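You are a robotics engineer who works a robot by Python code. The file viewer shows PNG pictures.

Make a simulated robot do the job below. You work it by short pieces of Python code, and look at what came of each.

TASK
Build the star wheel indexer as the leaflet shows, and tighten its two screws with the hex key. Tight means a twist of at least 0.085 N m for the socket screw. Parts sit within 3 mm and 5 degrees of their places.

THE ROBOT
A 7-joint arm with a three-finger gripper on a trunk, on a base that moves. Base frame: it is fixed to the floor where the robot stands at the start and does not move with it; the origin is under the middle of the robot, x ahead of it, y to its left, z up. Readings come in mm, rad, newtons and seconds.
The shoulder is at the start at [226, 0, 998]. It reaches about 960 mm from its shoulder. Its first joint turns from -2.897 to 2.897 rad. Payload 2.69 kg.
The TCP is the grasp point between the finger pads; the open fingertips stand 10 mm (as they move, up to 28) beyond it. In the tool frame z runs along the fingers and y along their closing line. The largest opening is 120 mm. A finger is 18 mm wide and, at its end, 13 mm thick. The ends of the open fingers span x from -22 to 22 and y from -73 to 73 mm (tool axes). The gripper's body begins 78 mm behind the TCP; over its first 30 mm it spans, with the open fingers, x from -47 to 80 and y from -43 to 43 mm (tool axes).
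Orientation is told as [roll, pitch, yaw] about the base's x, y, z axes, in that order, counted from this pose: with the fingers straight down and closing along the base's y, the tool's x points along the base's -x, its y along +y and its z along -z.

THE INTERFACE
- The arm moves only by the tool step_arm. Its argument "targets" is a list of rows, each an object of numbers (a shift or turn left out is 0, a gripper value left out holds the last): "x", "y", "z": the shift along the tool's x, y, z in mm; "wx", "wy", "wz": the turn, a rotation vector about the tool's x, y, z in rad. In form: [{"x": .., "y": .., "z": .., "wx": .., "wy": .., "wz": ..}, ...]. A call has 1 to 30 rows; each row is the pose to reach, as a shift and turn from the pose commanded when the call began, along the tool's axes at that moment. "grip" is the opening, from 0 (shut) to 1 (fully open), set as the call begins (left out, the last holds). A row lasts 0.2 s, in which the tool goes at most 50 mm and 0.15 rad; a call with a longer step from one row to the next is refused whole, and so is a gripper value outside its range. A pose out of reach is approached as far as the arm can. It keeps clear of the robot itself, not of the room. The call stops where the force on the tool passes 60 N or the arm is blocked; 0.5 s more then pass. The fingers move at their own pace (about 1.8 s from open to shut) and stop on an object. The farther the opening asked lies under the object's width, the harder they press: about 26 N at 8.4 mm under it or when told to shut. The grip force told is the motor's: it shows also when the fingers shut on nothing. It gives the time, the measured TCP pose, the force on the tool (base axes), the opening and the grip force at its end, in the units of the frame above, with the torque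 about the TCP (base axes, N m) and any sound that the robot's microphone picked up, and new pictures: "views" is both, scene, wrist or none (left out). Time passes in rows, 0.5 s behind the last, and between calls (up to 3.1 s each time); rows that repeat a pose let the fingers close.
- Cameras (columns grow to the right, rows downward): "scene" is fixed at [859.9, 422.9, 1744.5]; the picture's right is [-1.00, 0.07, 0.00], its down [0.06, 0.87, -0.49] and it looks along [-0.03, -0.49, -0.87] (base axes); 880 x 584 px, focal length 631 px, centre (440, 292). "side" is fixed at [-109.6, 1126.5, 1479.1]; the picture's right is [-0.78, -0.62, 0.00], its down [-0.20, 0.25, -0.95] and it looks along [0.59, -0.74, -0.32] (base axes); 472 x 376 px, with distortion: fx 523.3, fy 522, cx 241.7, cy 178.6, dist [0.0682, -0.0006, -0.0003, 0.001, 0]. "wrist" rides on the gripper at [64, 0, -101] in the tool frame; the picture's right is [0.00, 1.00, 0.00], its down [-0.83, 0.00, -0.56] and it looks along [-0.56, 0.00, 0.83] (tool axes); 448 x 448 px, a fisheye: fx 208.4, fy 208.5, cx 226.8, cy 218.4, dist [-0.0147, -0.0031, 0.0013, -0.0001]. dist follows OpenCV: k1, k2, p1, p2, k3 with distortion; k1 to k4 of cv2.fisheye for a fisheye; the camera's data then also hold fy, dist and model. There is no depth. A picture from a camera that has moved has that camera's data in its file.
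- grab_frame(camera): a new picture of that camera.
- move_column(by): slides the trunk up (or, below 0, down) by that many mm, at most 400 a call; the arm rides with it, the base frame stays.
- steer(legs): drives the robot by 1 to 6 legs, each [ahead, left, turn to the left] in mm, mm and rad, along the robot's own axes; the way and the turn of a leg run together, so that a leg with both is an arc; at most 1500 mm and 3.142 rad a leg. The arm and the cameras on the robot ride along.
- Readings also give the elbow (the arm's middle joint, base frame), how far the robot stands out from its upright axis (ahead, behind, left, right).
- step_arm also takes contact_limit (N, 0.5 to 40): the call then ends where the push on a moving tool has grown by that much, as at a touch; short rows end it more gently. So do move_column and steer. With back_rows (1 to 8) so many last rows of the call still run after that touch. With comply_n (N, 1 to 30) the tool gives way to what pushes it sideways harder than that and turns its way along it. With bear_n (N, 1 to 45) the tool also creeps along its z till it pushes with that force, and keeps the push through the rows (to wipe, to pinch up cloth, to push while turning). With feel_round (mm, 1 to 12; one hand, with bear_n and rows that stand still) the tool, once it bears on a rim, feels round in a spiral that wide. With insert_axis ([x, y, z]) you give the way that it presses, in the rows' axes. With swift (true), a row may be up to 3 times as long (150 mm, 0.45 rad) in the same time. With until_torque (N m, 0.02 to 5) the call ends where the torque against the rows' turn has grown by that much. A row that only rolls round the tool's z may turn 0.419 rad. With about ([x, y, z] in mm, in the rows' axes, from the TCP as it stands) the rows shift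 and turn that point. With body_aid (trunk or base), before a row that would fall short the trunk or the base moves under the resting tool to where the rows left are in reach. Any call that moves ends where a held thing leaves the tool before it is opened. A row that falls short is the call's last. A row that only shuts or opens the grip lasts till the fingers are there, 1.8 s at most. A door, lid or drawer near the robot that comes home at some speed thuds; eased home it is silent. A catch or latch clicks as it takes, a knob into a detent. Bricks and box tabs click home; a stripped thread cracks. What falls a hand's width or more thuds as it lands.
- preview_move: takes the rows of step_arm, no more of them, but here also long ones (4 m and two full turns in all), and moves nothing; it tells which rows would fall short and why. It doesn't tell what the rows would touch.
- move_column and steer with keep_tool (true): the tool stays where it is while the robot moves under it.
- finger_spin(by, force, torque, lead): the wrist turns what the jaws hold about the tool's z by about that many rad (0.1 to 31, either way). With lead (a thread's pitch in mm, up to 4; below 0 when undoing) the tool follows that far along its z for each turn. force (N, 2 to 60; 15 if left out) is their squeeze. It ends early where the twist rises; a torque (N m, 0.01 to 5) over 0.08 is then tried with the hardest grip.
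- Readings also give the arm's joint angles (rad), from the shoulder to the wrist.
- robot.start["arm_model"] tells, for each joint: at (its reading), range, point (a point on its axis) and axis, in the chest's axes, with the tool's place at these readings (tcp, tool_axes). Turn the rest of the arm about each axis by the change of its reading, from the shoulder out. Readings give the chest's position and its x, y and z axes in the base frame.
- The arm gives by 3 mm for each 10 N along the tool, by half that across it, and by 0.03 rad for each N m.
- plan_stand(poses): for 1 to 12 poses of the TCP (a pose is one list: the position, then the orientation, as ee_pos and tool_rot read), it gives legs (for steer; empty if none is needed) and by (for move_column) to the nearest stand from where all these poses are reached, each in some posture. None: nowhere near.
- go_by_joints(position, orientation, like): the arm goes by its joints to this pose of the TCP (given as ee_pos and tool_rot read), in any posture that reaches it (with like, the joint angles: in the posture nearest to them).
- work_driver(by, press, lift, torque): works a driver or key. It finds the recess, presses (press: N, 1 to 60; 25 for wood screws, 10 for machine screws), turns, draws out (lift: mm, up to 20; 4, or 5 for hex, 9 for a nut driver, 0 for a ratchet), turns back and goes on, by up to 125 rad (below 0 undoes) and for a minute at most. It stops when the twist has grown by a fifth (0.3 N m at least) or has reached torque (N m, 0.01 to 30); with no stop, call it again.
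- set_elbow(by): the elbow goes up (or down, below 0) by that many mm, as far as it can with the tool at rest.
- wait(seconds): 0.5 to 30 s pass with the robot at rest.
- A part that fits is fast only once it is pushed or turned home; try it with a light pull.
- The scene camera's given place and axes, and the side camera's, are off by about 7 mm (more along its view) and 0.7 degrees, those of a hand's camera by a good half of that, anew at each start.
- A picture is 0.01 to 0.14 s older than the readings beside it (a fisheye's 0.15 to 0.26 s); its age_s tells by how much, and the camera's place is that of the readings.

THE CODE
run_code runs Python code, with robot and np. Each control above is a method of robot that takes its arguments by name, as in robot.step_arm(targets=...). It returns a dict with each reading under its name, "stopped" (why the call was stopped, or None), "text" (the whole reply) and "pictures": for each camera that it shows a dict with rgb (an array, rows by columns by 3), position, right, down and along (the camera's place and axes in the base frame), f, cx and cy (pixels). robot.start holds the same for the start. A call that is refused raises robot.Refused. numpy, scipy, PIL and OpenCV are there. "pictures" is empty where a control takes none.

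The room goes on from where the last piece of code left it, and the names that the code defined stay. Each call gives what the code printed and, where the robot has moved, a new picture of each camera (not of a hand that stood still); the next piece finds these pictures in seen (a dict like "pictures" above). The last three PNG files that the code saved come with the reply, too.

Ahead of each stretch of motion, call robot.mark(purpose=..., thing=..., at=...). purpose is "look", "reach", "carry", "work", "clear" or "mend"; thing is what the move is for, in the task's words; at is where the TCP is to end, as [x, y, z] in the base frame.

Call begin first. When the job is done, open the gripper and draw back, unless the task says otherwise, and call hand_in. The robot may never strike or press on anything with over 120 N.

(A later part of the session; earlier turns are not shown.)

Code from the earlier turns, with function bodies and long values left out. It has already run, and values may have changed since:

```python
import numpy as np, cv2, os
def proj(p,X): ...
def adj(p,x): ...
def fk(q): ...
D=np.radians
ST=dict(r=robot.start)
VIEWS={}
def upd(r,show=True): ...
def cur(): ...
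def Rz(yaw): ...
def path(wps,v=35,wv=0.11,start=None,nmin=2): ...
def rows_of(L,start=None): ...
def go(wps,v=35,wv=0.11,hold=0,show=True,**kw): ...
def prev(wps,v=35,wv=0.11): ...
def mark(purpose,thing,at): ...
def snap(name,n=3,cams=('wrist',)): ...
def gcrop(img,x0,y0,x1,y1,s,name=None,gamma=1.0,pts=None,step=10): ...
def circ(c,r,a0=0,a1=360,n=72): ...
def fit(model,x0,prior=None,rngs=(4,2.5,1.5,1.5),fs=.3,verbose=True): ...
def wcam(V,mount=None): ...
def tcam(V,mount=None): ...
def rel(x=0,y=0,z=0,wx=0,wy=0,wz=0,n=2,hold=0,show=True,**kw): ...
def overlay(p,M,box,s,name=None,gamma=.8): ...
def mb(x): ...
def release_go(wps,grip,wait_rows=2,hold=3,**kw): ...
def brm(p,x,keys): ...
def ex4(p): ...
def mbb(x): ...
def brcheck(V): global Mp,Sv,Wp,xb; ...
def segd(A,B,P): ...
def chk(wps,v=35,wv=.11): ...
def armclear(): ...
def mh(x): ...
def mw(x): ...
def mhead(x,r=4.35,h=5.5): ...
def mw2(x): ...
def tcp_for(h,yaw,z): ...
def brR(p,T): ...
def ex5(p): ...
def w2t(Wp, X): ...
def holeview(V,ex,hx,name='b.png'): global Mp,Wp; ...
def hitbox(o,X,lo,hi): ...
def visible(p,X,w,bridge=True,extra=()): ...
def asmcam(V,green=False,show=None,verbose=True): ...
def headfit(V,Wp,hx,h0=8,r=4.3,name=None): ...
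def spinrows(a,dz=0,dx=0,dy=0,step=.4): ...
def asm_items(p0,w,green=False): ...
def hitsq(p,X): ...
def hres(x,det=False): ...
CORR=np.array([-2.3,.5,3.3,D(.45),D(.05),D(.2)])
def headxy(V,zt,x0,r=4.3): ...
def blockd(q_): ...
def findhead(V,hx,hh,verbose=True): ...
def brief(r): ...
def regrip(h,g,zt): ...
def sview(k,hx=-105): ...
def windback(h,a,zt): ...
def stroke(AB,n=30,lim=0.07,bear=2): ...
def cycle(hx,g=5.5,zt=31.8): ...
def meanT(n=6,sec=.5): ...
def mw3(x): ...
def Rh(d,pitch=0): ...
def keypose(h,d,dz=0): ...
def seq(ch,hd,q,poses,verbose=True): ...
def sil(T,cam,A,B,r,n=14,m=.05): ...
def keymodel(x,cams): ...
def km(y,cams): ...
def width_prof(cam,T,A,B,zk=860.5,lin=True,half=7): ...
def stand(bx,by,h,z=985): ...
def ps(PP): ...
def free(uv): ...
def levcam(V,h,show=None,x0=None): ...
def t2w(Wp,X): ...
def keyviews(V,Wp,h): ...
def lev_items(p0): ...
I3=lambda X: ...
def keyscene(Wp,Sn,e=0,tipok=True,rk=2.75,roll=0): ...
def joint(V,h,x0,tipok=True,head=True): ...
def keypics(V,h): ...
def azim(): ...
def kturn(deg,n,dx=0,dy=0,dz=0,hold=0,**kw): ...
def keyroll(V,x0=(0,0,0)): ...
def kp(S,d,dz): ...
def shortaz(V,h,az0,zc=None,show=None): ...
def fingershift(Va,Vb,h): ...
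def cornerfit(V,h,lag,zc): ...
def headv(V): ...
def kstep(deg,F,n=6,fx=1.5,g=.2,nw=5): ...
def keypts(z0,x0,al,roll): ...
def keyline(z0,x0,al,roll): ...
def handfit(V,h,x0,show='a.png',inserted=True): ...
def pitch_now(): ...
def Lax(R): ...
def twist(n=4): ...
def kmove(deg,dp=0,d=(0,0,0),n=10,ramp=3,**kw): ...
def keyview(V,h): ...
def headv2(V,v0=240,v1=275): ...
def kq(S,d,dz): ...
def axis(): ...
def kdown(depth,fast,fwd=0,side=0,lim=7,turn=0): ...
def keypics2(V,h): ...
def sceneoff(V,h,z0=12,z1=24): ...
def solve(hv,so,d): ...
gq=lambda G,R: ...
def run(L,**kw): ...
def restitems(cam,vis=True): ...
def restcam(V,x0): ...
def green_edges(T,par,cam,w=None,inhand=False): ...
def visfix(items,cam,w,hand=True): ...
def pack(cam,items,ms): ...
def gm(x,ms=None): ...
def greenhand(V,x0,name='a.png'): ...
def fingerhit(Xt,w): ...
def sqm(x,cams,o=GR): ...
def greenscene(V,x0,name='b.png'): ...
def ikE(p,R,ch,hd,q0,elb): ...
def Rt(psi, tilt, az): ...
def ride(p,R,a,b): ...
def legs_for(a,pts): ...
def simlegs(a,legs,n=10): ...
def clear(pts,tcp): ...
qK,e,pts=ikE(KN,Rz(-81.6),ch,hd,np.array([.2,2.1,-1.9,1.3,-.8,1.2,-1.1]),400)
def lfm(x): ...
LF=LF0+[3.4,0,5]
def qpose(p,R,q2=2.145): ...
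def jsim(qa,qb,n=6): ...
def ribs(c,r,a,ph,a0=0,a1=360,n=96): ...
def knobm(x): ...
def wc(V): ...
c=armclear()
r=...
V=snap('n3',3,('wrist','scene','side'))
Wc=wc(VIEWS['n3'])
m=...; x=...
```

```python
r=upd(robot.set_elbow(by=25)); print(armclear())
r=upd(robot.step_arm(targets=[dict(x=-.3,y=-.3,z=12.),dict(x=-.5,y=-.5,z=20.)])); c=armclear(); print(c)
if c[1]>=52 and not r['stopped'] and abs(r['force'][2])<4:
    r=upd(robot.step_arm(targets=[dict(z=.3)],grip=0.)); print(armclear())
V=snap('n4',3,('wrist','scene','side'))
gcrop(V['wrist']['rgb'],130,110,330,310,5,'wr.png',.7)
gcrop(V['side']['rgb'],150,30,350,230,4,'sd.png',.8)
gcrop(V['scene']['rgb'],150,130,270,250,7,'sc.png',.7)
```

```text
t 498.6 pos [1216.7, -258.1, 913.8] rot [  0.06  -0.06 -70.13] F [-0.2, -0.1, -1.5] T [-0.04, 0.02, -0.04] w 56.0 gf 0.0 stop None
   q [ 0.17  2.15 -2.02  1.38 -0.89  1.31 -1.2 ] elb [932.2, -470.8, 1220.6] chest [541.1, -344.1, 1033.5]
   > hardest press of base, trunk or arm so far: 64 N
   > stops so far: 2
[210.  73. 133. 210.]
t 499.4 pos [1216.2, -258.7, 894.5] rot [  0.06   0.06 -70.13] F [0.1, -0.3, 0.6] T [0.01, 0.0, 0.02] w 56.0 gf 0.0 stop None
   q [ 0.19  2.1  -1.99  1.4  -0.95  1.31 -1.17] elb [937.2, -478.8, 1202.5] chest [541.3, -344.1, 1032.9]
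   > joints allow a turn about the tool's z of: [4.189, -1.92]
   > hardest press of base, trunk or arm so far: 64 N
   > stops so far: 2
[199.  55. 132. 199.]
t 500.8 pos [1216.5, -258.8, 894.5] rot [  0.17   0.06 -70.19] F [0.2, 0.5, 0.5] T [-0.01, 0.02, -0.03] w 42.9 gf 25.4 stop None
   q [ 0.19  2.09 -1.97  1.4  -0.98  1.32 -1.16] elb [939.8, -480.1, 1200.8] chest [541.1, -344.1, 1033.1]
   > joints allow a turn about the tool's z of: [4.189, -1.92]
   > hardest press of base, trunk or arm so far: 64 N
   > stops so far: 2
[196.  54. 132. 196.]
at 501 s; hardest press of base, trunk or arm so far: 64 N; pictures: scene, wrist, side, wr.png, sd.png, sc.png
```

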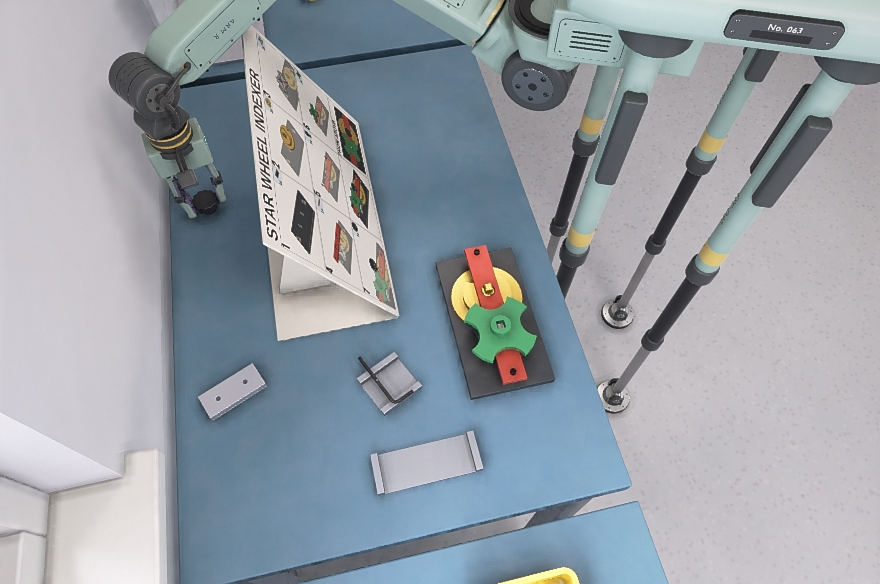

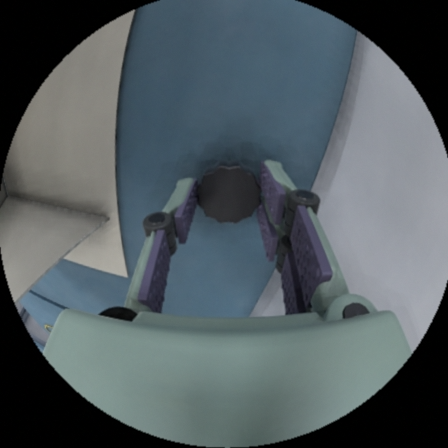

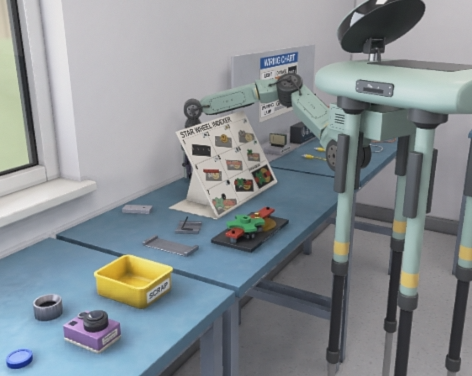

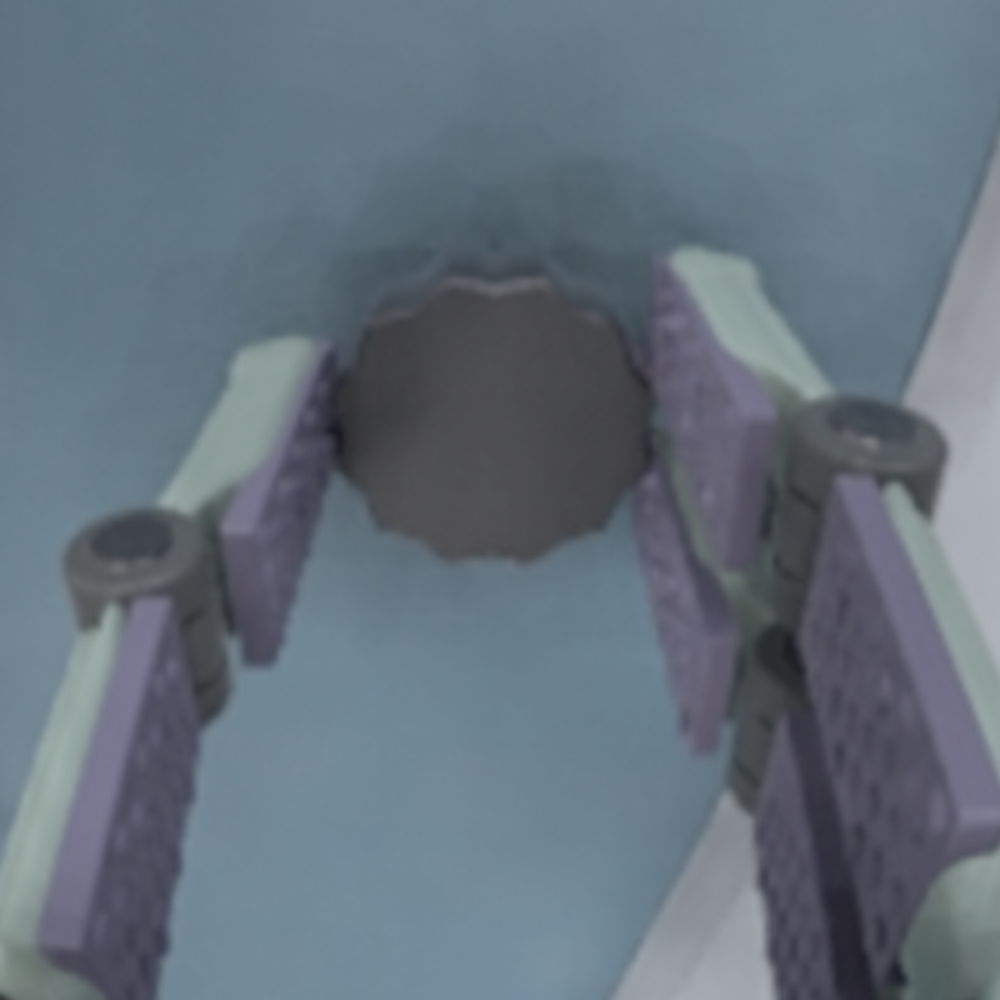

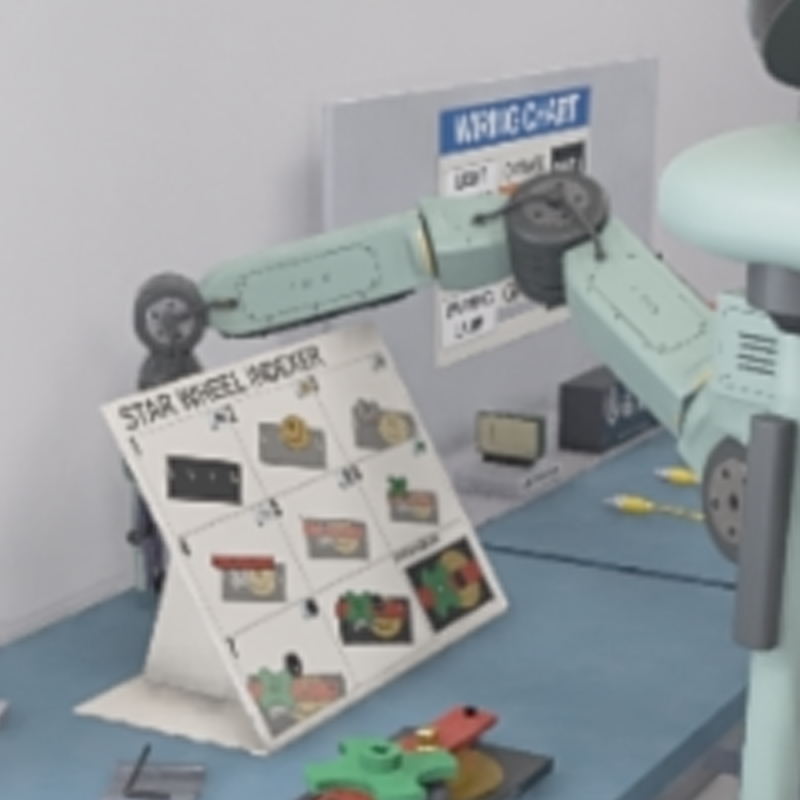

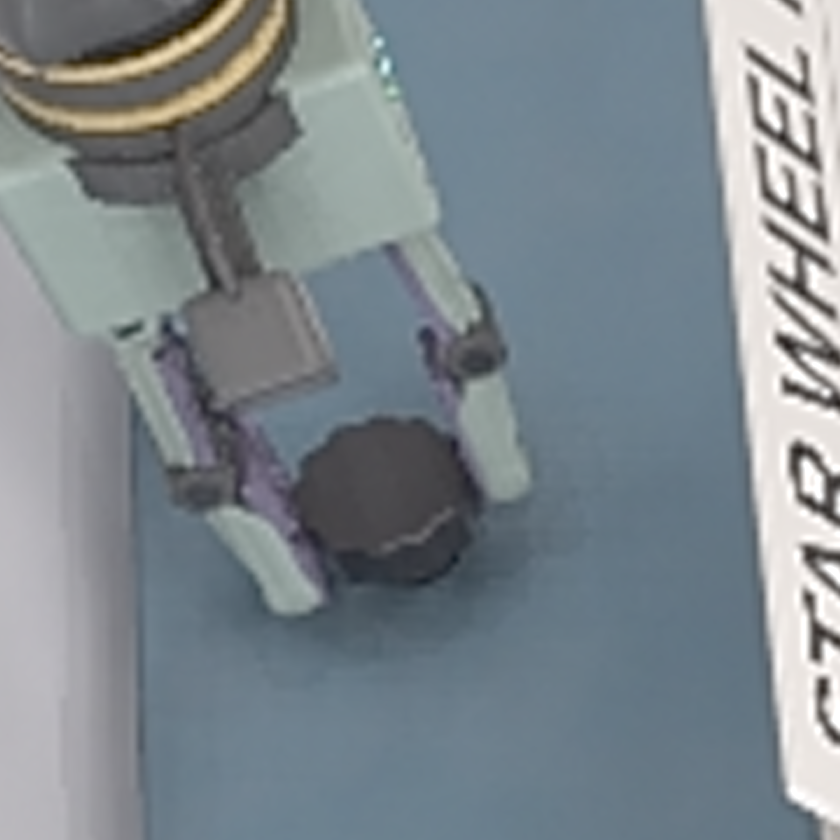

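```python
Vn=VIEWS['n4']; Tn=tcam(Vn)
def knobfit(V,rr=21.3,x0=(1.5,.8,22,.7,15.),show=None):
    Tn=tcam(V)
    m=lambda x:[(Tn,ribs(x[:3],rr,x[3],x[4],a0,a1,n=50),dict(minmag=3)) for a0,a1 in((115,245),)]+[(Tn,ribs(x[:3],rr,x[3],x[4],a0,a1,n=14),dict(minmag=3)) for a0,a1 in((50,68),(292,310))]
    x=fit(m,[*x0[:4],D(x0[4])],rngs=(3,2,1.2),verbose=False)
    if show: overlay(Tn,[(Tn,ribs(x[:3],rr,x[3],x[4]),{})],(185,150,275,240),10,show,.6)
    return x
for rr in(20.8,21.3):
    x=knobfit(Vn,rr,show='wr.png'); print(rr,x[:4],np.degrees(x[4]),fit.sd)
print('bench in hand frame',w2t(wc(Vn),[1216.5,-258.8,848]))
print(LF.shape,LF[[0,-1]],LF.min(0),LF.max(0))
wps=[(np.array([1215.5,-260,965.]),Rz(-70.2)),(np.array([1215.4,-262,1050.]),Rt(-72,8,8.4)),(np.array([1193.4,-268,1128.]),Rt(-75,21,8.4)),(np.array([1133.4,-288,1186.]),Rt(-78,33,8.4)),(np.array([1035.,-280,1190.]),Rt(-78,28,8.4)),(np.array([880.,-160,1100.]),Rt(-72,10,8.4)),(np.array([754.,-38.5,1000.]),Rz(-66.3))]
chk(wps); prev(wps)
```

```text
20.8 [ 3.47  1.27 17.34  0.69] 15.413482451788404 [0.11 0.04 0.18 0.05 0.  ]
21.3 [ 1.98  1.3  20.19  0.71] 15.41948003477238 [0.12 0.04 0.19 0.05 0.  ]
bench in hand frame [ 2.13  0.72 43.14]
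(1333, 3) [[1045.45    0.42 1114.59]
 [ 956.07 -435.83  855.01]] [ 896.54 -435.83  855.01] [1104.98    0.42 1114.59]
[1216. -259.  934.] 0.0 [ 0.2   2.13 -1.93  1.36 -0.94  1.39 -1.18] [ 931. -479. 1214.] [210.  82. 132. 210.]
[1215. -261. 1003.] 0.0 [ 0.25  2.16 -1.77  1.34 -0.98  1.49 -1.15] [ 918. -488. 1229.] [231. 128. 124. 231.]
[1213. -263. 1072.] 0.0 [ 0.34  2.16 -1.54  1.37 -1.12  1.55 -1.06] [ 903. -509. 1235.] [253. 172. 118. 253.]
[1189. -270. 1136.] 0.0 [ 0.48  2.16 -1.29  1.52 -1.24  1.55 -0.91] [ 876. -544. 1243.] [292. 219. 104. 292.]
[1139. -288. 1185.] 0.0 [ 0.69  2.16 -1.05  1.73 -1.3   1.53 -0.78] [ 831. -586. 1249.] [337. 272.  87. 348.]
[1071. -284. 1189.] 0.0 [ 0.77  2.16 -0.91  1.87 -1.21  1.62 -0.67] [ 809. -601. 1252.] [350. 305.  77. 374.]
[1008. -272. 1186.] 0.0 [ 0.77  2.16 -0.8   1.95 -1.09  1.71 -0.58] [ 805. -602. 1255.] [352. 329. 104. 378.]
[ 957. -236. 1160.] 0.0 [ 0.67  2.16 -0.79  2.02 -1.    1.76 -0.43] [ 828. -583. 1255.] [340. 323. 128. 353.]
[ 910. -189. 1123.] 0.0 [ 0.49  2.16 -0.85  2.09 -0.93  1.75 -0.25] [ 864. -546. 1254.] [307. 297. 143. 308.]
[ 864. -146. 1089.] 0.0 [ 0.31  2.16 -0.93  2.13 -0.89  1.71 -0.09] [ 894. -500. 1252.] [266. 274. 160. 266.]
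[ 820. -105. 1056.] 0.0 [ 0.12  2.16 -1.02  2.17 -0.88  1.64  0.04] [ 917. -448. 1250.] [234. 257. 177. 234.]
[ 777.  -63. 1021.] 0.0 [-0.09  2.16 -1.16  2.16 -0.89  1.55  0.14] [ 929. -389. 1246.] [215. 242. 191. 215.]
[ 754.  -38. 1000.] 0.0 [-0.2   2.16 -1.25  2.15 -0.91  1.49  0.18] [ 931. -354. 1244.] [208. 236. 197. 208.]
26 every row is in reach
at 501 s; hardest press of base, trunk or arm so far: 64 N; pictures: scene, wrist, side, wr.png
```

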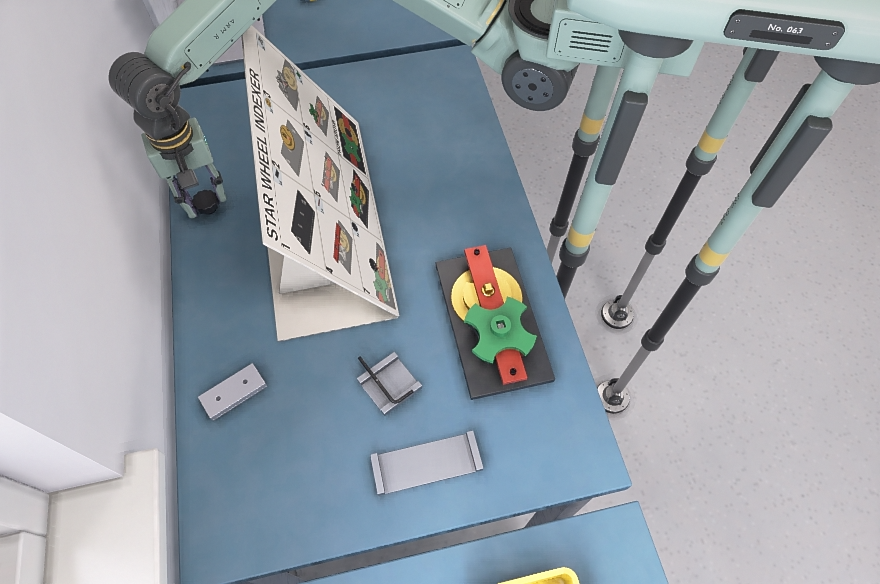

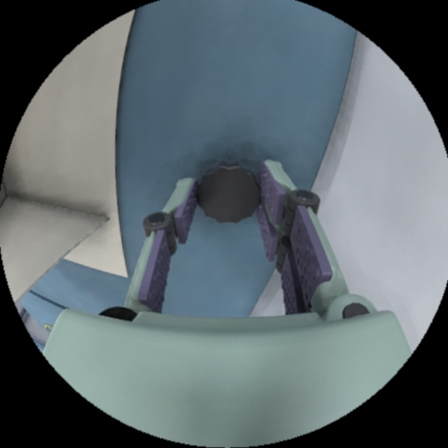

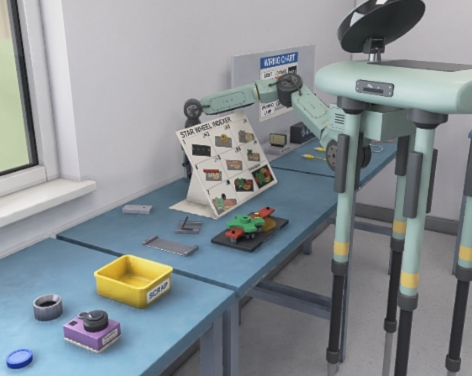

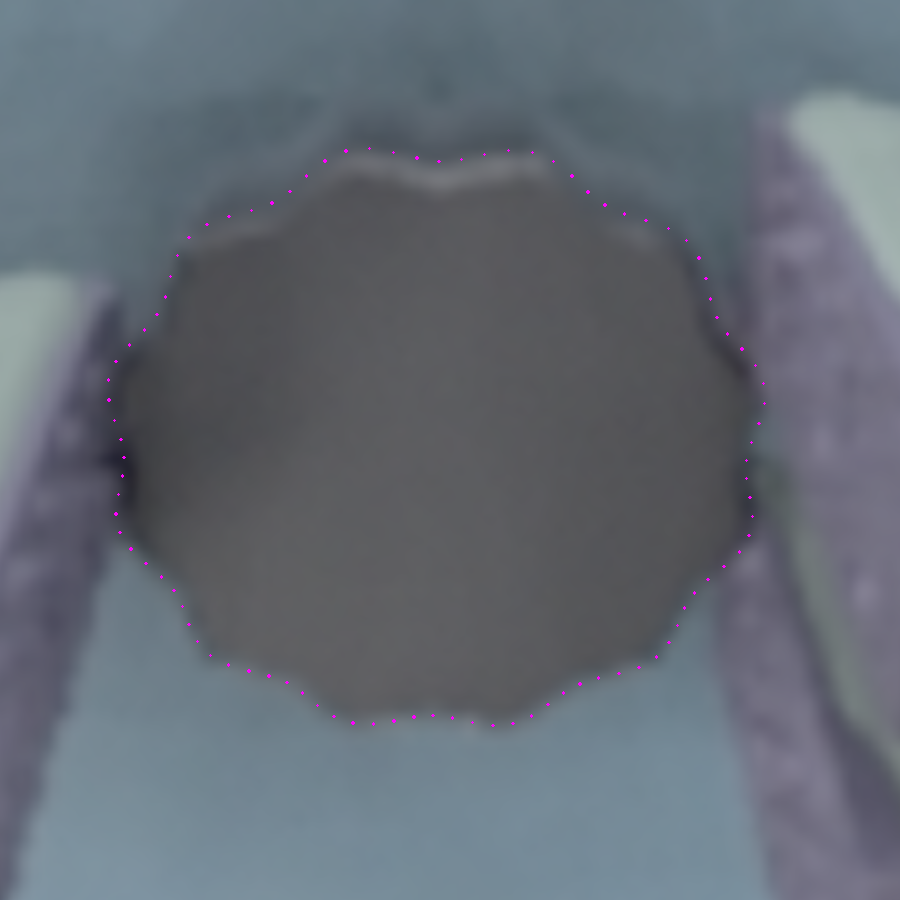

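```python
def boxpts(lo,hi,n=7):
    g=np.stack(np.meshgrid(*[np.linspace(a,b,n) for a,b in zip(lo,hi)]),-1).reshape(-1,3); return g
HP=np.r_[boxpts([-22,21,-20],[22,36,29]),boxpts([-9,-36,-20],[9,-21,29]),boxpts([-22,-46,-78],[22,46,-15]),boxpts([-47,-45,-150],[80,45,-78]),circ([0,0,43.5],15,n=24)[0],circ([0,0,35],22,n=24)[0]]
from scipy.spatial import cKDTree
e0=np.array([1042,0,1110.]);e1=np.array([1102,-415,1110.]);b0=np.array([893,-21,850.]);b1=np.array([954,-438,850.])
LD=np.array([(1-v)*((1-u)*e0+u*e1)+v*((1-u)*b0+u*b1)+[3,0,4] for u in np.linspace(0,1,140) for v in np.linspace(0,1,90)]); KT=cKDTree(LD)
for p,R in path(wps): print(p.round(),KT.query(HP@R.T+p)[0].min().round(),end=' | ')
print()
r=ST['r']; A=np.array(r['chest axes']).T; qK_=qK.copy(); qK=np.array([-0.2,2.1,-1.25,2.15,-0.91,1.49,0.18])
for z in(1000,935):
  for q2 in(2.1,1.95,1.8,1.65,1.5):
    q,e=qpose([754,-38.5,z],Rz(-66.3),q2); a,b,pts=fk(q); pts=pts@A.T+r['chest position']; print(z,q2,q,round(e,1),pts[3].round(),clear(pts,[754,-38.5,z]),blockd(q))
qK=qK_
```

```text
[1216. -259.  908.] 90.0 | [1216. -259.  934.] 78.0 | [1215. -260.  969.] 71.0 | [1215. -261. 1003.] 65.0 | [1215. -262. 1038.] 63.0 | [1213. -263. 1072.] 62.0 | [1203. -266. 1107.] 62.0 | [1189. -270. 1136.] 57.0 | [1167. -280. 1166.] 53.0 | [1139. -288. 1185.] 45.0 | [1108. -287. 1188.] 30.0 | [1071. -284. 1189.] 31.0 | [1037. -280. 1190.] 46.0 | [1008. -272. 1186.] 58.0 | [ 982. -257. 1176.] 72.0 | [ 957. -236. 1160.] 81.0 | [ 933. -213. 1142.] 89.0 | [ 910. -189. 1123.] 95.0 | [ 887. -166. 1105.] 103.0 | [ 864. -146. 1089.] 112.0 | [ 842. -126. 1073.] 120.0 | [ 820. -105. 1056.] 128.0 | [ 798.  -84. 1039.] 135.0 | [ 777.  -63. 1021.] 141.0 | [ 762.  -47. 1007.] 145.0 | [ 754.  -38. 1000.] 147.0 | 
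1000 2.1 [-0.23  2.1  -1.22  2.15 -0.95  1.54  0.22] 0.0 [ 943. -347. 1225.] [187. 220. 197. 187.] 91.9
1000 1.95 [-0.3   1.95 -1.16  2.15 -1.03  1.68  0.31] 0.0 [ 966. -326. 1179.] [141. 187. 197. 141.] 102.3
1000 1.8 [-0.37  1.8  -1.1   2.15 -1.11  1.82  0.39] 0.0 [ 979. -301. 1131.] [102. 159. 197. 102.] 111.6
1000 1.65 [-0.45  1.65 -1.02  2.15 -1.18  1.98  0.46] 0.0 [ 983. -272. 1080.] [ 70. 136. 197.  70.] 119.9
1000 1.5 [-0.47  1.61 -1.    2.16 -1.2   2.01  0.48] 11.5 [ 983. -267. 1065.] [ 62. 129. 197.  62.] 122.5
935 2.1 [-0.24  2.1  -1.38  2.24 -1.04  1.38  0.24] 0.0 [ 946. -341. 1221.] [181. 204. 164. 181.] 91.7
935 1.95 [-0.28  1.95 -1.33  2.24 -1.13  1.52  0.31] 0.0 [ 968. -330. 1174.] [137. 173. 164. 137.] 102.6
935 1.8 [-0.32  1.8  -1.26  2.24 -1.2   1.66  0.37] 0.0 [ 983. -315. 1125.] [ 98. 145. 164.  98.] 112.7
935 1.65 [-0.38  1.65 -1.19  2.24 -1.27  1.81  0.42] 0.0 [ 989. -296. 1075.] [ 65. 121. 164.  65.] 121.9
935 1.5 [-0.44  1.5  -1.12  2.24 -1.33  1.97  0.47] 0.0 [ 986. -274. 1023.] [ 39. 103. 164.  39.] 130.3
at 501 s; hardest press of base, trunk or arm so far: 64 N; pictures: none, as the robot has not moved
```

```python
mark('carry','black knob',[752.5,-38.5,935])
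L=path(wps); st=cur()
r=upd(robot.step_arm(targets=rows_of(L[:19],st))); print(armclear(),blockd(r['joint angles']))
```

```text
t 505.1 pos [886.8, -164.8, 1104.0] rot [ 10.66  -1.6  -72.25] F [0.4, -0.4, -0.1] T [0.02, -0.02, 0.0] w 42.9 gf 25.0 stop None
   q [ 0.33  2.09 -0.88  2.11 -0.94  1.8  -0.11] elb [902.9, -515.4, 1234.4] chest [540.3, -344.6, 1033.4]
   > joints allow a turn about the tool's z of: [3.142, -2.967]
   > hardest press of base, trunk or arm so far: 64 N
   > stops so far: 2
[255. 262. 151. 255.] 90.7
at 505 s; hardest press of base, trunk or arm so far: 64 N; pictures: scene, wrist, side
```

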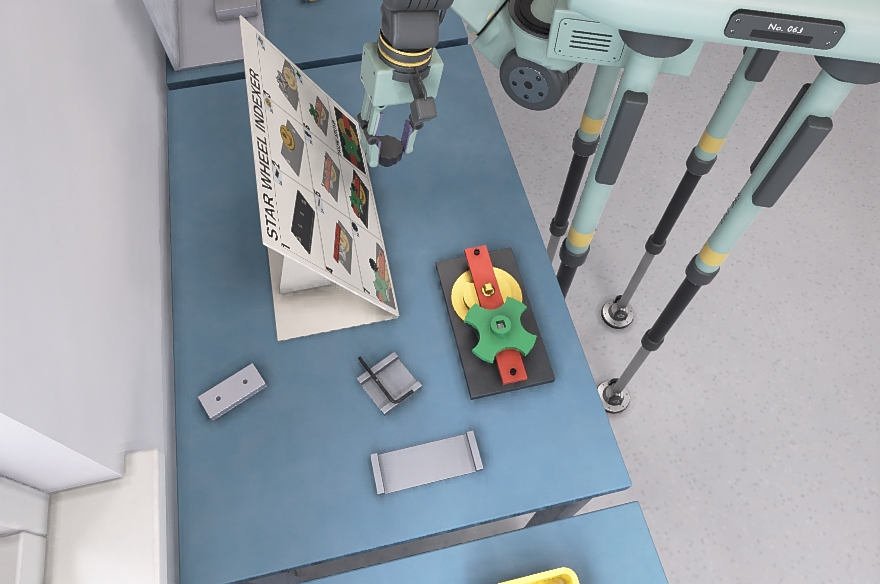

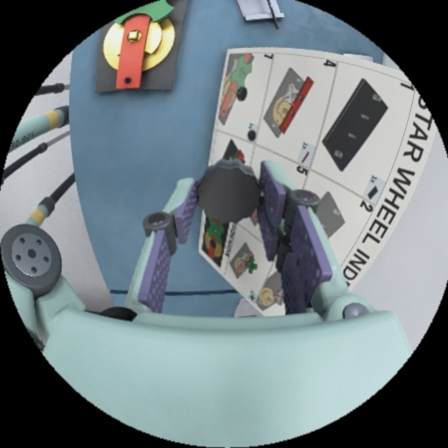

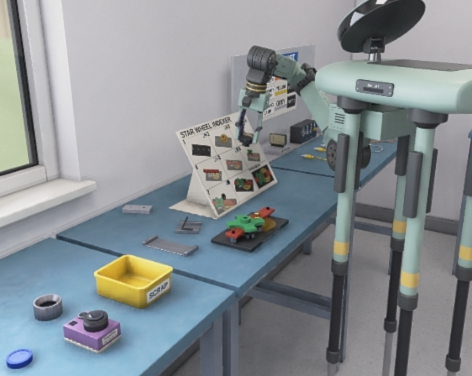

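```python
r=go([(np.array([775.,-58,1010.]),Rt(-67,1.5,8.4)),(np.array([754.,-38.8,960.]),Rz(-65.9))],hold=1); print(armclear(),blockd(r['joint angles']))
V=snap('n5',3,('wrist','scene'))
gcrop(V['wrist']['rgb'],60,0,400,340,3,'wr.png',.8)
gcrop(V['scene']['rgb'],420,210,580,410,5,'sc.png',.8)
```

```text
t 507.3 pos [755.8, -39.4, 961.9] rot [ -0.11  -0.29 -65.83] F [-0.4, -0.3, -0.2] T [0.0, 0.03, 0.0] w 42.9 gf 25.0 stop None
   q [-0.3   1.91 -1.24  2.2  -1.1   1.63  0.32] elb [971.6, -325.0, 1159.6] chest [541.0, -343.5, 1033.1]
   > joints allow a turn about the tool's z of: [2.793, -3.491]
   > hardest press of base, trunk or arm so far: 64 N
   > stops so far: 2
[126. 170. 176. 126.] 105.5
at 507 s; hardest press of base, trunk or arm so far: 64 N; pictures: scene, wrist, side, wr.png, sc.png
```

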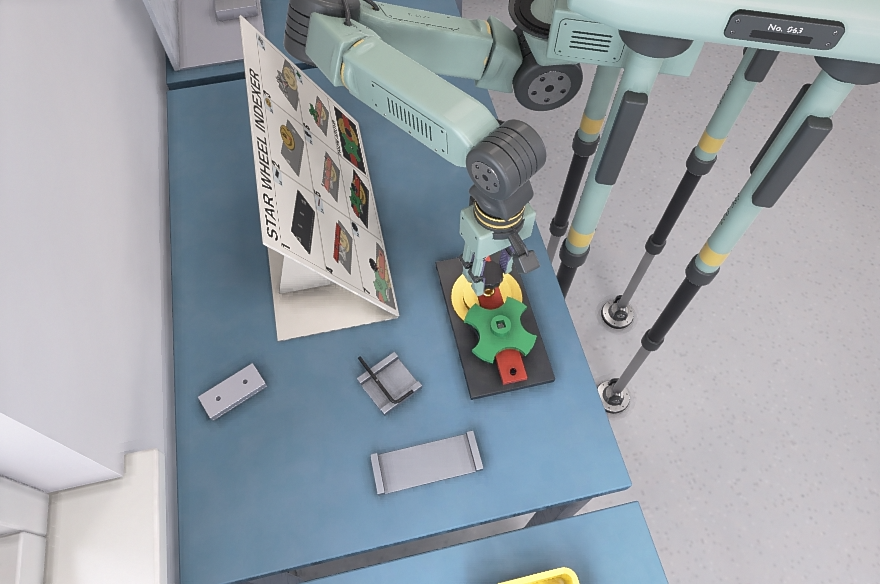

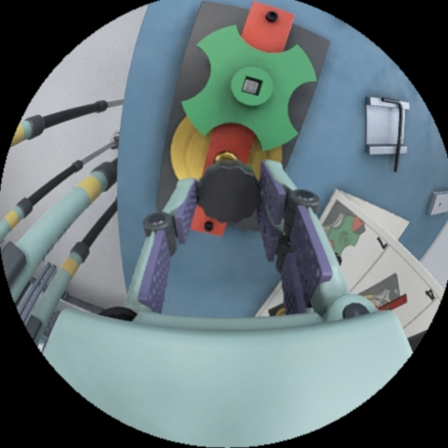

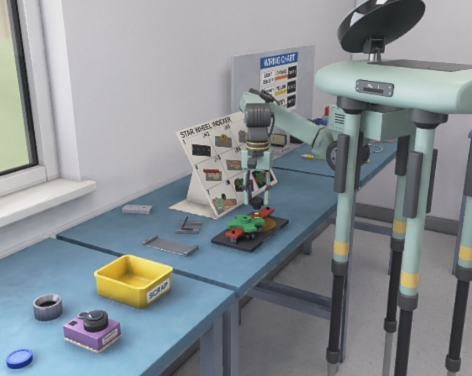

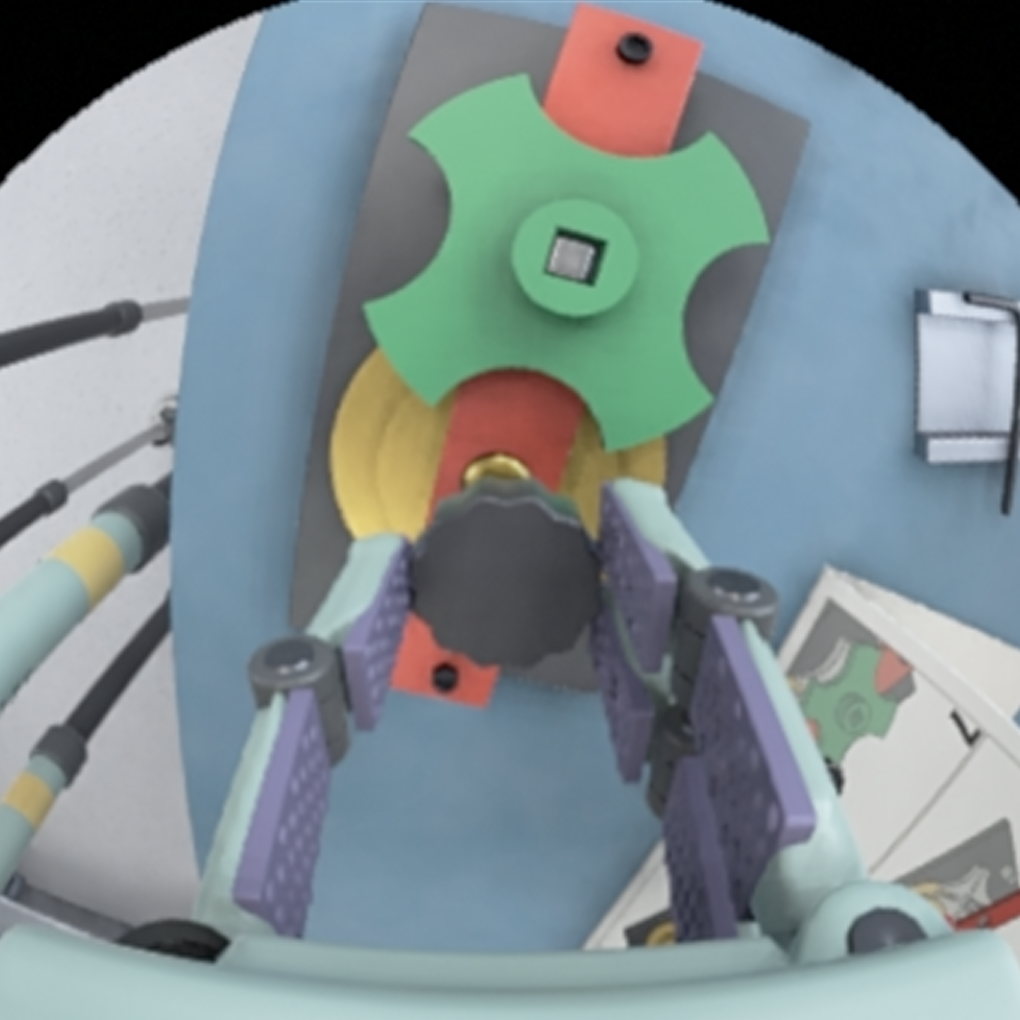

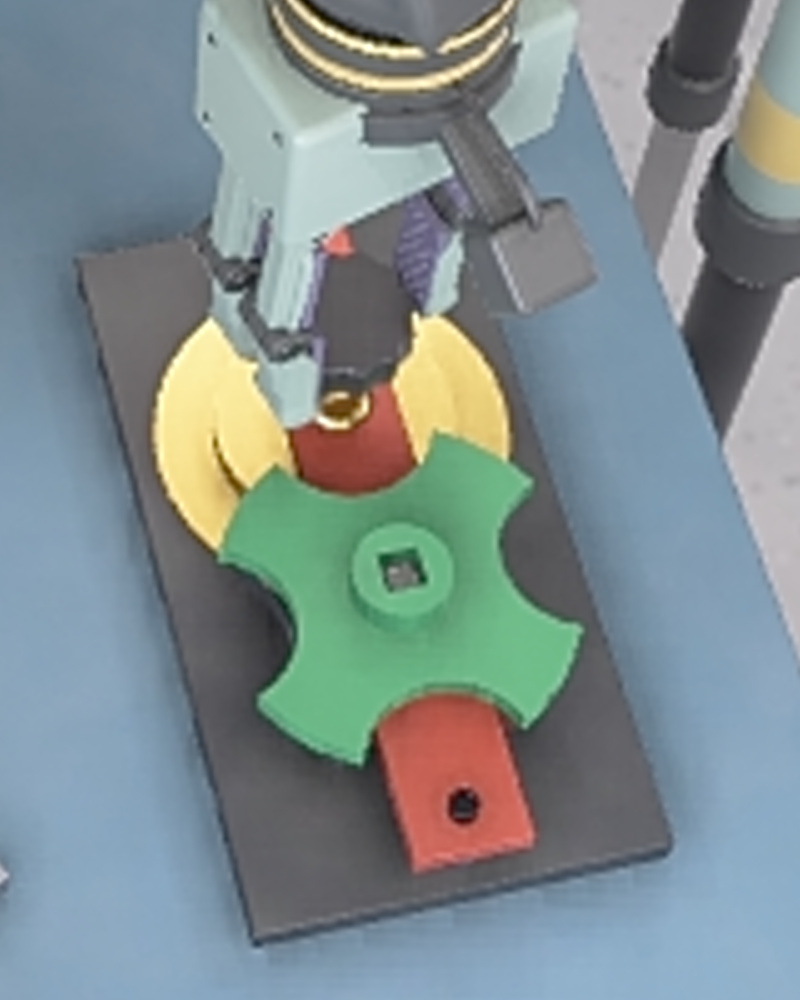

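```python
def asmcamK(V,show=None,verbose=True):
    Ww=wcam(V); R=V['R']; x=np.r_[R@CORR[:3],R@CORR[3:]]; x0=x.copy()
    for rngs in((5,3),(2,1.5,1.2)):
        W0=adj(Ww,x); it=[]
        for XX,o in asm_items(W0,V['width'],True):
            uv=proj(W0,XX[0]); ok=np.hypot(uv[:,0]-229,uv[:,1]-191)>35.5
            if ok.sum()>1: it.append(((XX[0][ok],XX[1][ok]),o))
        m=lambda x:[(adj(Ww,x),XX,o) for XX,o in it]
        x=fit(m,x,prior=lambda x:np.r_[(x[:3]-x0[:3])/2.5,(x[3:]-x0[3:])/.005],rngs=rngs,verbose=verbose and len(rngs)>2)
    if verbose: print('corr(hand axes)',R.T@x[:3],np.degrees(R.T@x[3:]),'sd',fit.sd[:3])
    if show: overlay(V['wrist'],m(x),(130,0,350,260),4,show)
    return adj(Ww,x)
V=VIEWS['n5']; Wp=asmcamK(V,'wr.png')
DS=np.array([752.2,-38.35,898.])
print('square top in hand',w2t(Wp,DS),'shoulder',w2t(Wp,DS-[0,0,10]))
for rr in(21.3,):
    x=knobfit(V,rr,show='kn.png'); print(rr,x[:4],np.degrees(x[4]),fit.sd); print('knob top in plate frame',t2w(Wp,x[:3]),'bottom',t2w(Wp,x[:3]+[0,0,23]))
a=t2w(Wp,[10*np.cos(x[4]),10*np.sin(x[4]),0])-t2w(Wp,[0,0,0]); print('rib azimuth',np.degrees(np.arctan2(a[1],a[0]))%30)
pts=[(proj(Wp,circ([*DS[:2],888],r_,n=60)[0]),c) for r_,c in((9,(0,255,255)),(10,(255,0,255)))]
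gcrop(V['wrist']['rgb'],200,135,255,190,16,'sq.png',.8,pts)
```

```text
n 124 rms px 0.16193928199822785
corr(hand axes) [-4.02  0.91 -1.44] [0.6  0.26 0.58] sd [0.31 0.35 0.14]
square top in hand [ 6.   -1.28 65.09] shoulder [ 6.01 -1.16 75.09]
21.3 [ 3.7   1.22 18.14  0.69] 14.685155600832285 [0.16 0.05 0.25 0.06 0.01]
knob top in plate frame [755.94 -39.2  944.91] bottom [755.68 -39.33 921.92]
rib azimuth 8.896595549909492
at 507 s; hardest press of base, trunk or arm so far: 64 N; pictures: wr.png, kn.png, sq.png
```

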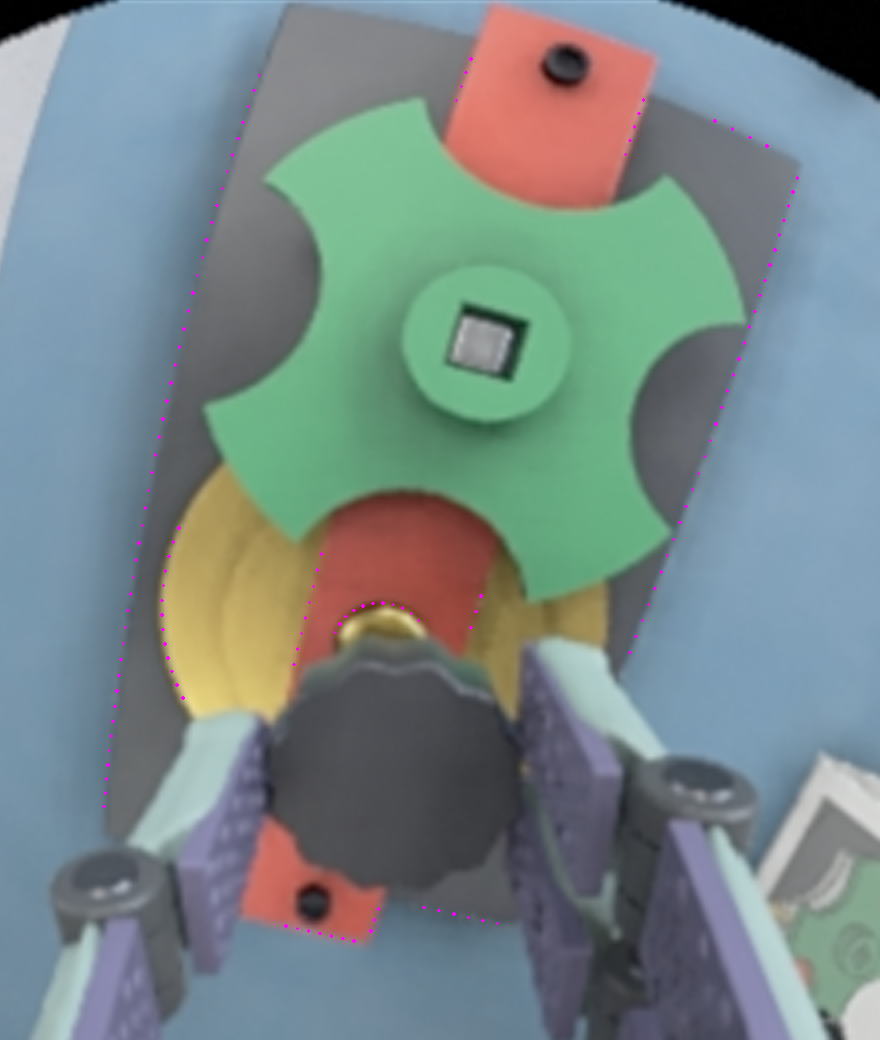

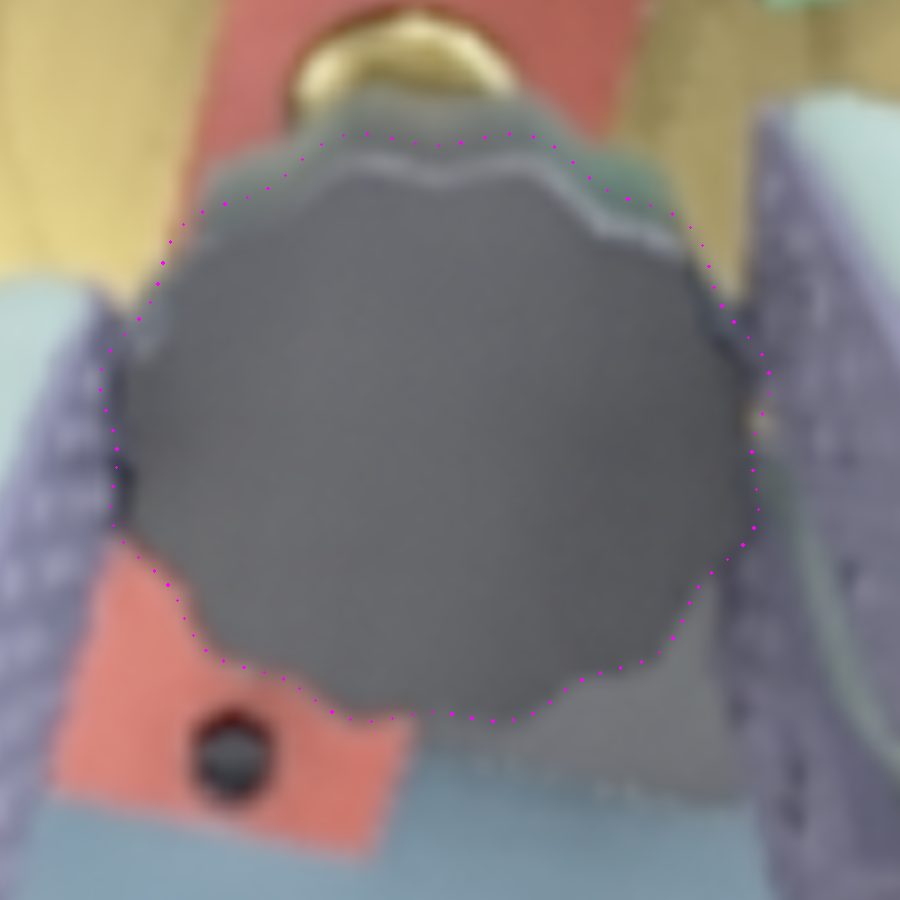

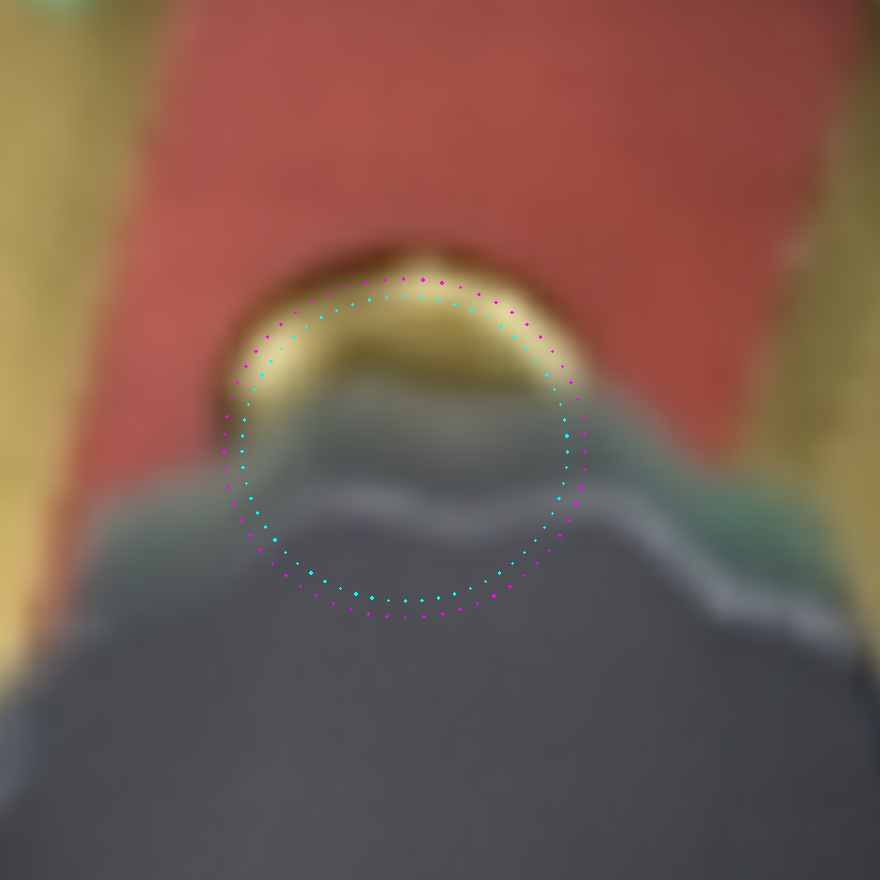

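```python
r=rel(x=3.9,y=-2.85,z=16,n=3,hold=2); print(armclear())
V=snap('n6',3,('wrist','scene')); Wp=asmcamK(V,'wr.png')
print('square top in hand',w2t(Wp,DS),'shoulder',w2t(Wp,DS-[0,0,10]))
KH=np.array([2.1,1.3,20.5]); PHK=D(15.3)
a=t2w(Wp,[10*np.cos(PHK),10*np.sin(PHK),0])-t2w(Wp,[0,0,0]); print('rib azimuth',np.degrees(np.arctan2(a[1],a[0]))%30)
gcrop(V['scene']['rgb'],450,240,530,330,10,'sc.png',.7)
```

```text
t 508.4 pos [750.7, -37.4, 948.0] rot [  0.    -0.52 -65.95] F [0.7, -2.7, 6.5] T [-0.1, -0.08, 0.05] w 42.9 gf 25.3 stop None
   q [-0.31  1.9  -1.28  2.22 -1.13  1.6   0.33] elb [970.8, -317.1, 1159.3] chest [540.9, -343.8, 1033.2]
   > mean force: [0.75, -1.51, 6.9]
   > joints allow a turn about the tool's z of: [2.793, -3.491]
   > hardest press of base, trunk or arm so far: 64 N
   > stops so far: 2
[124. 167. 174. 124.]
n 75 rms px 0.1645375641030277
corr(hand axes) [-0.82  0.61  2.9 ] [0.6  0.09 0.08] sd [0.44 0.69 0.2 ]
square top in hand [-0.44  2.02 46.99] shoulder [-0.36  2.13 56.99]
rib azimuth 8.673655067994176
at 508 s; hardest press of base, trunk or arm so far: 64 N; pictures: scene, wrist, side, wr.png, sc.png
```

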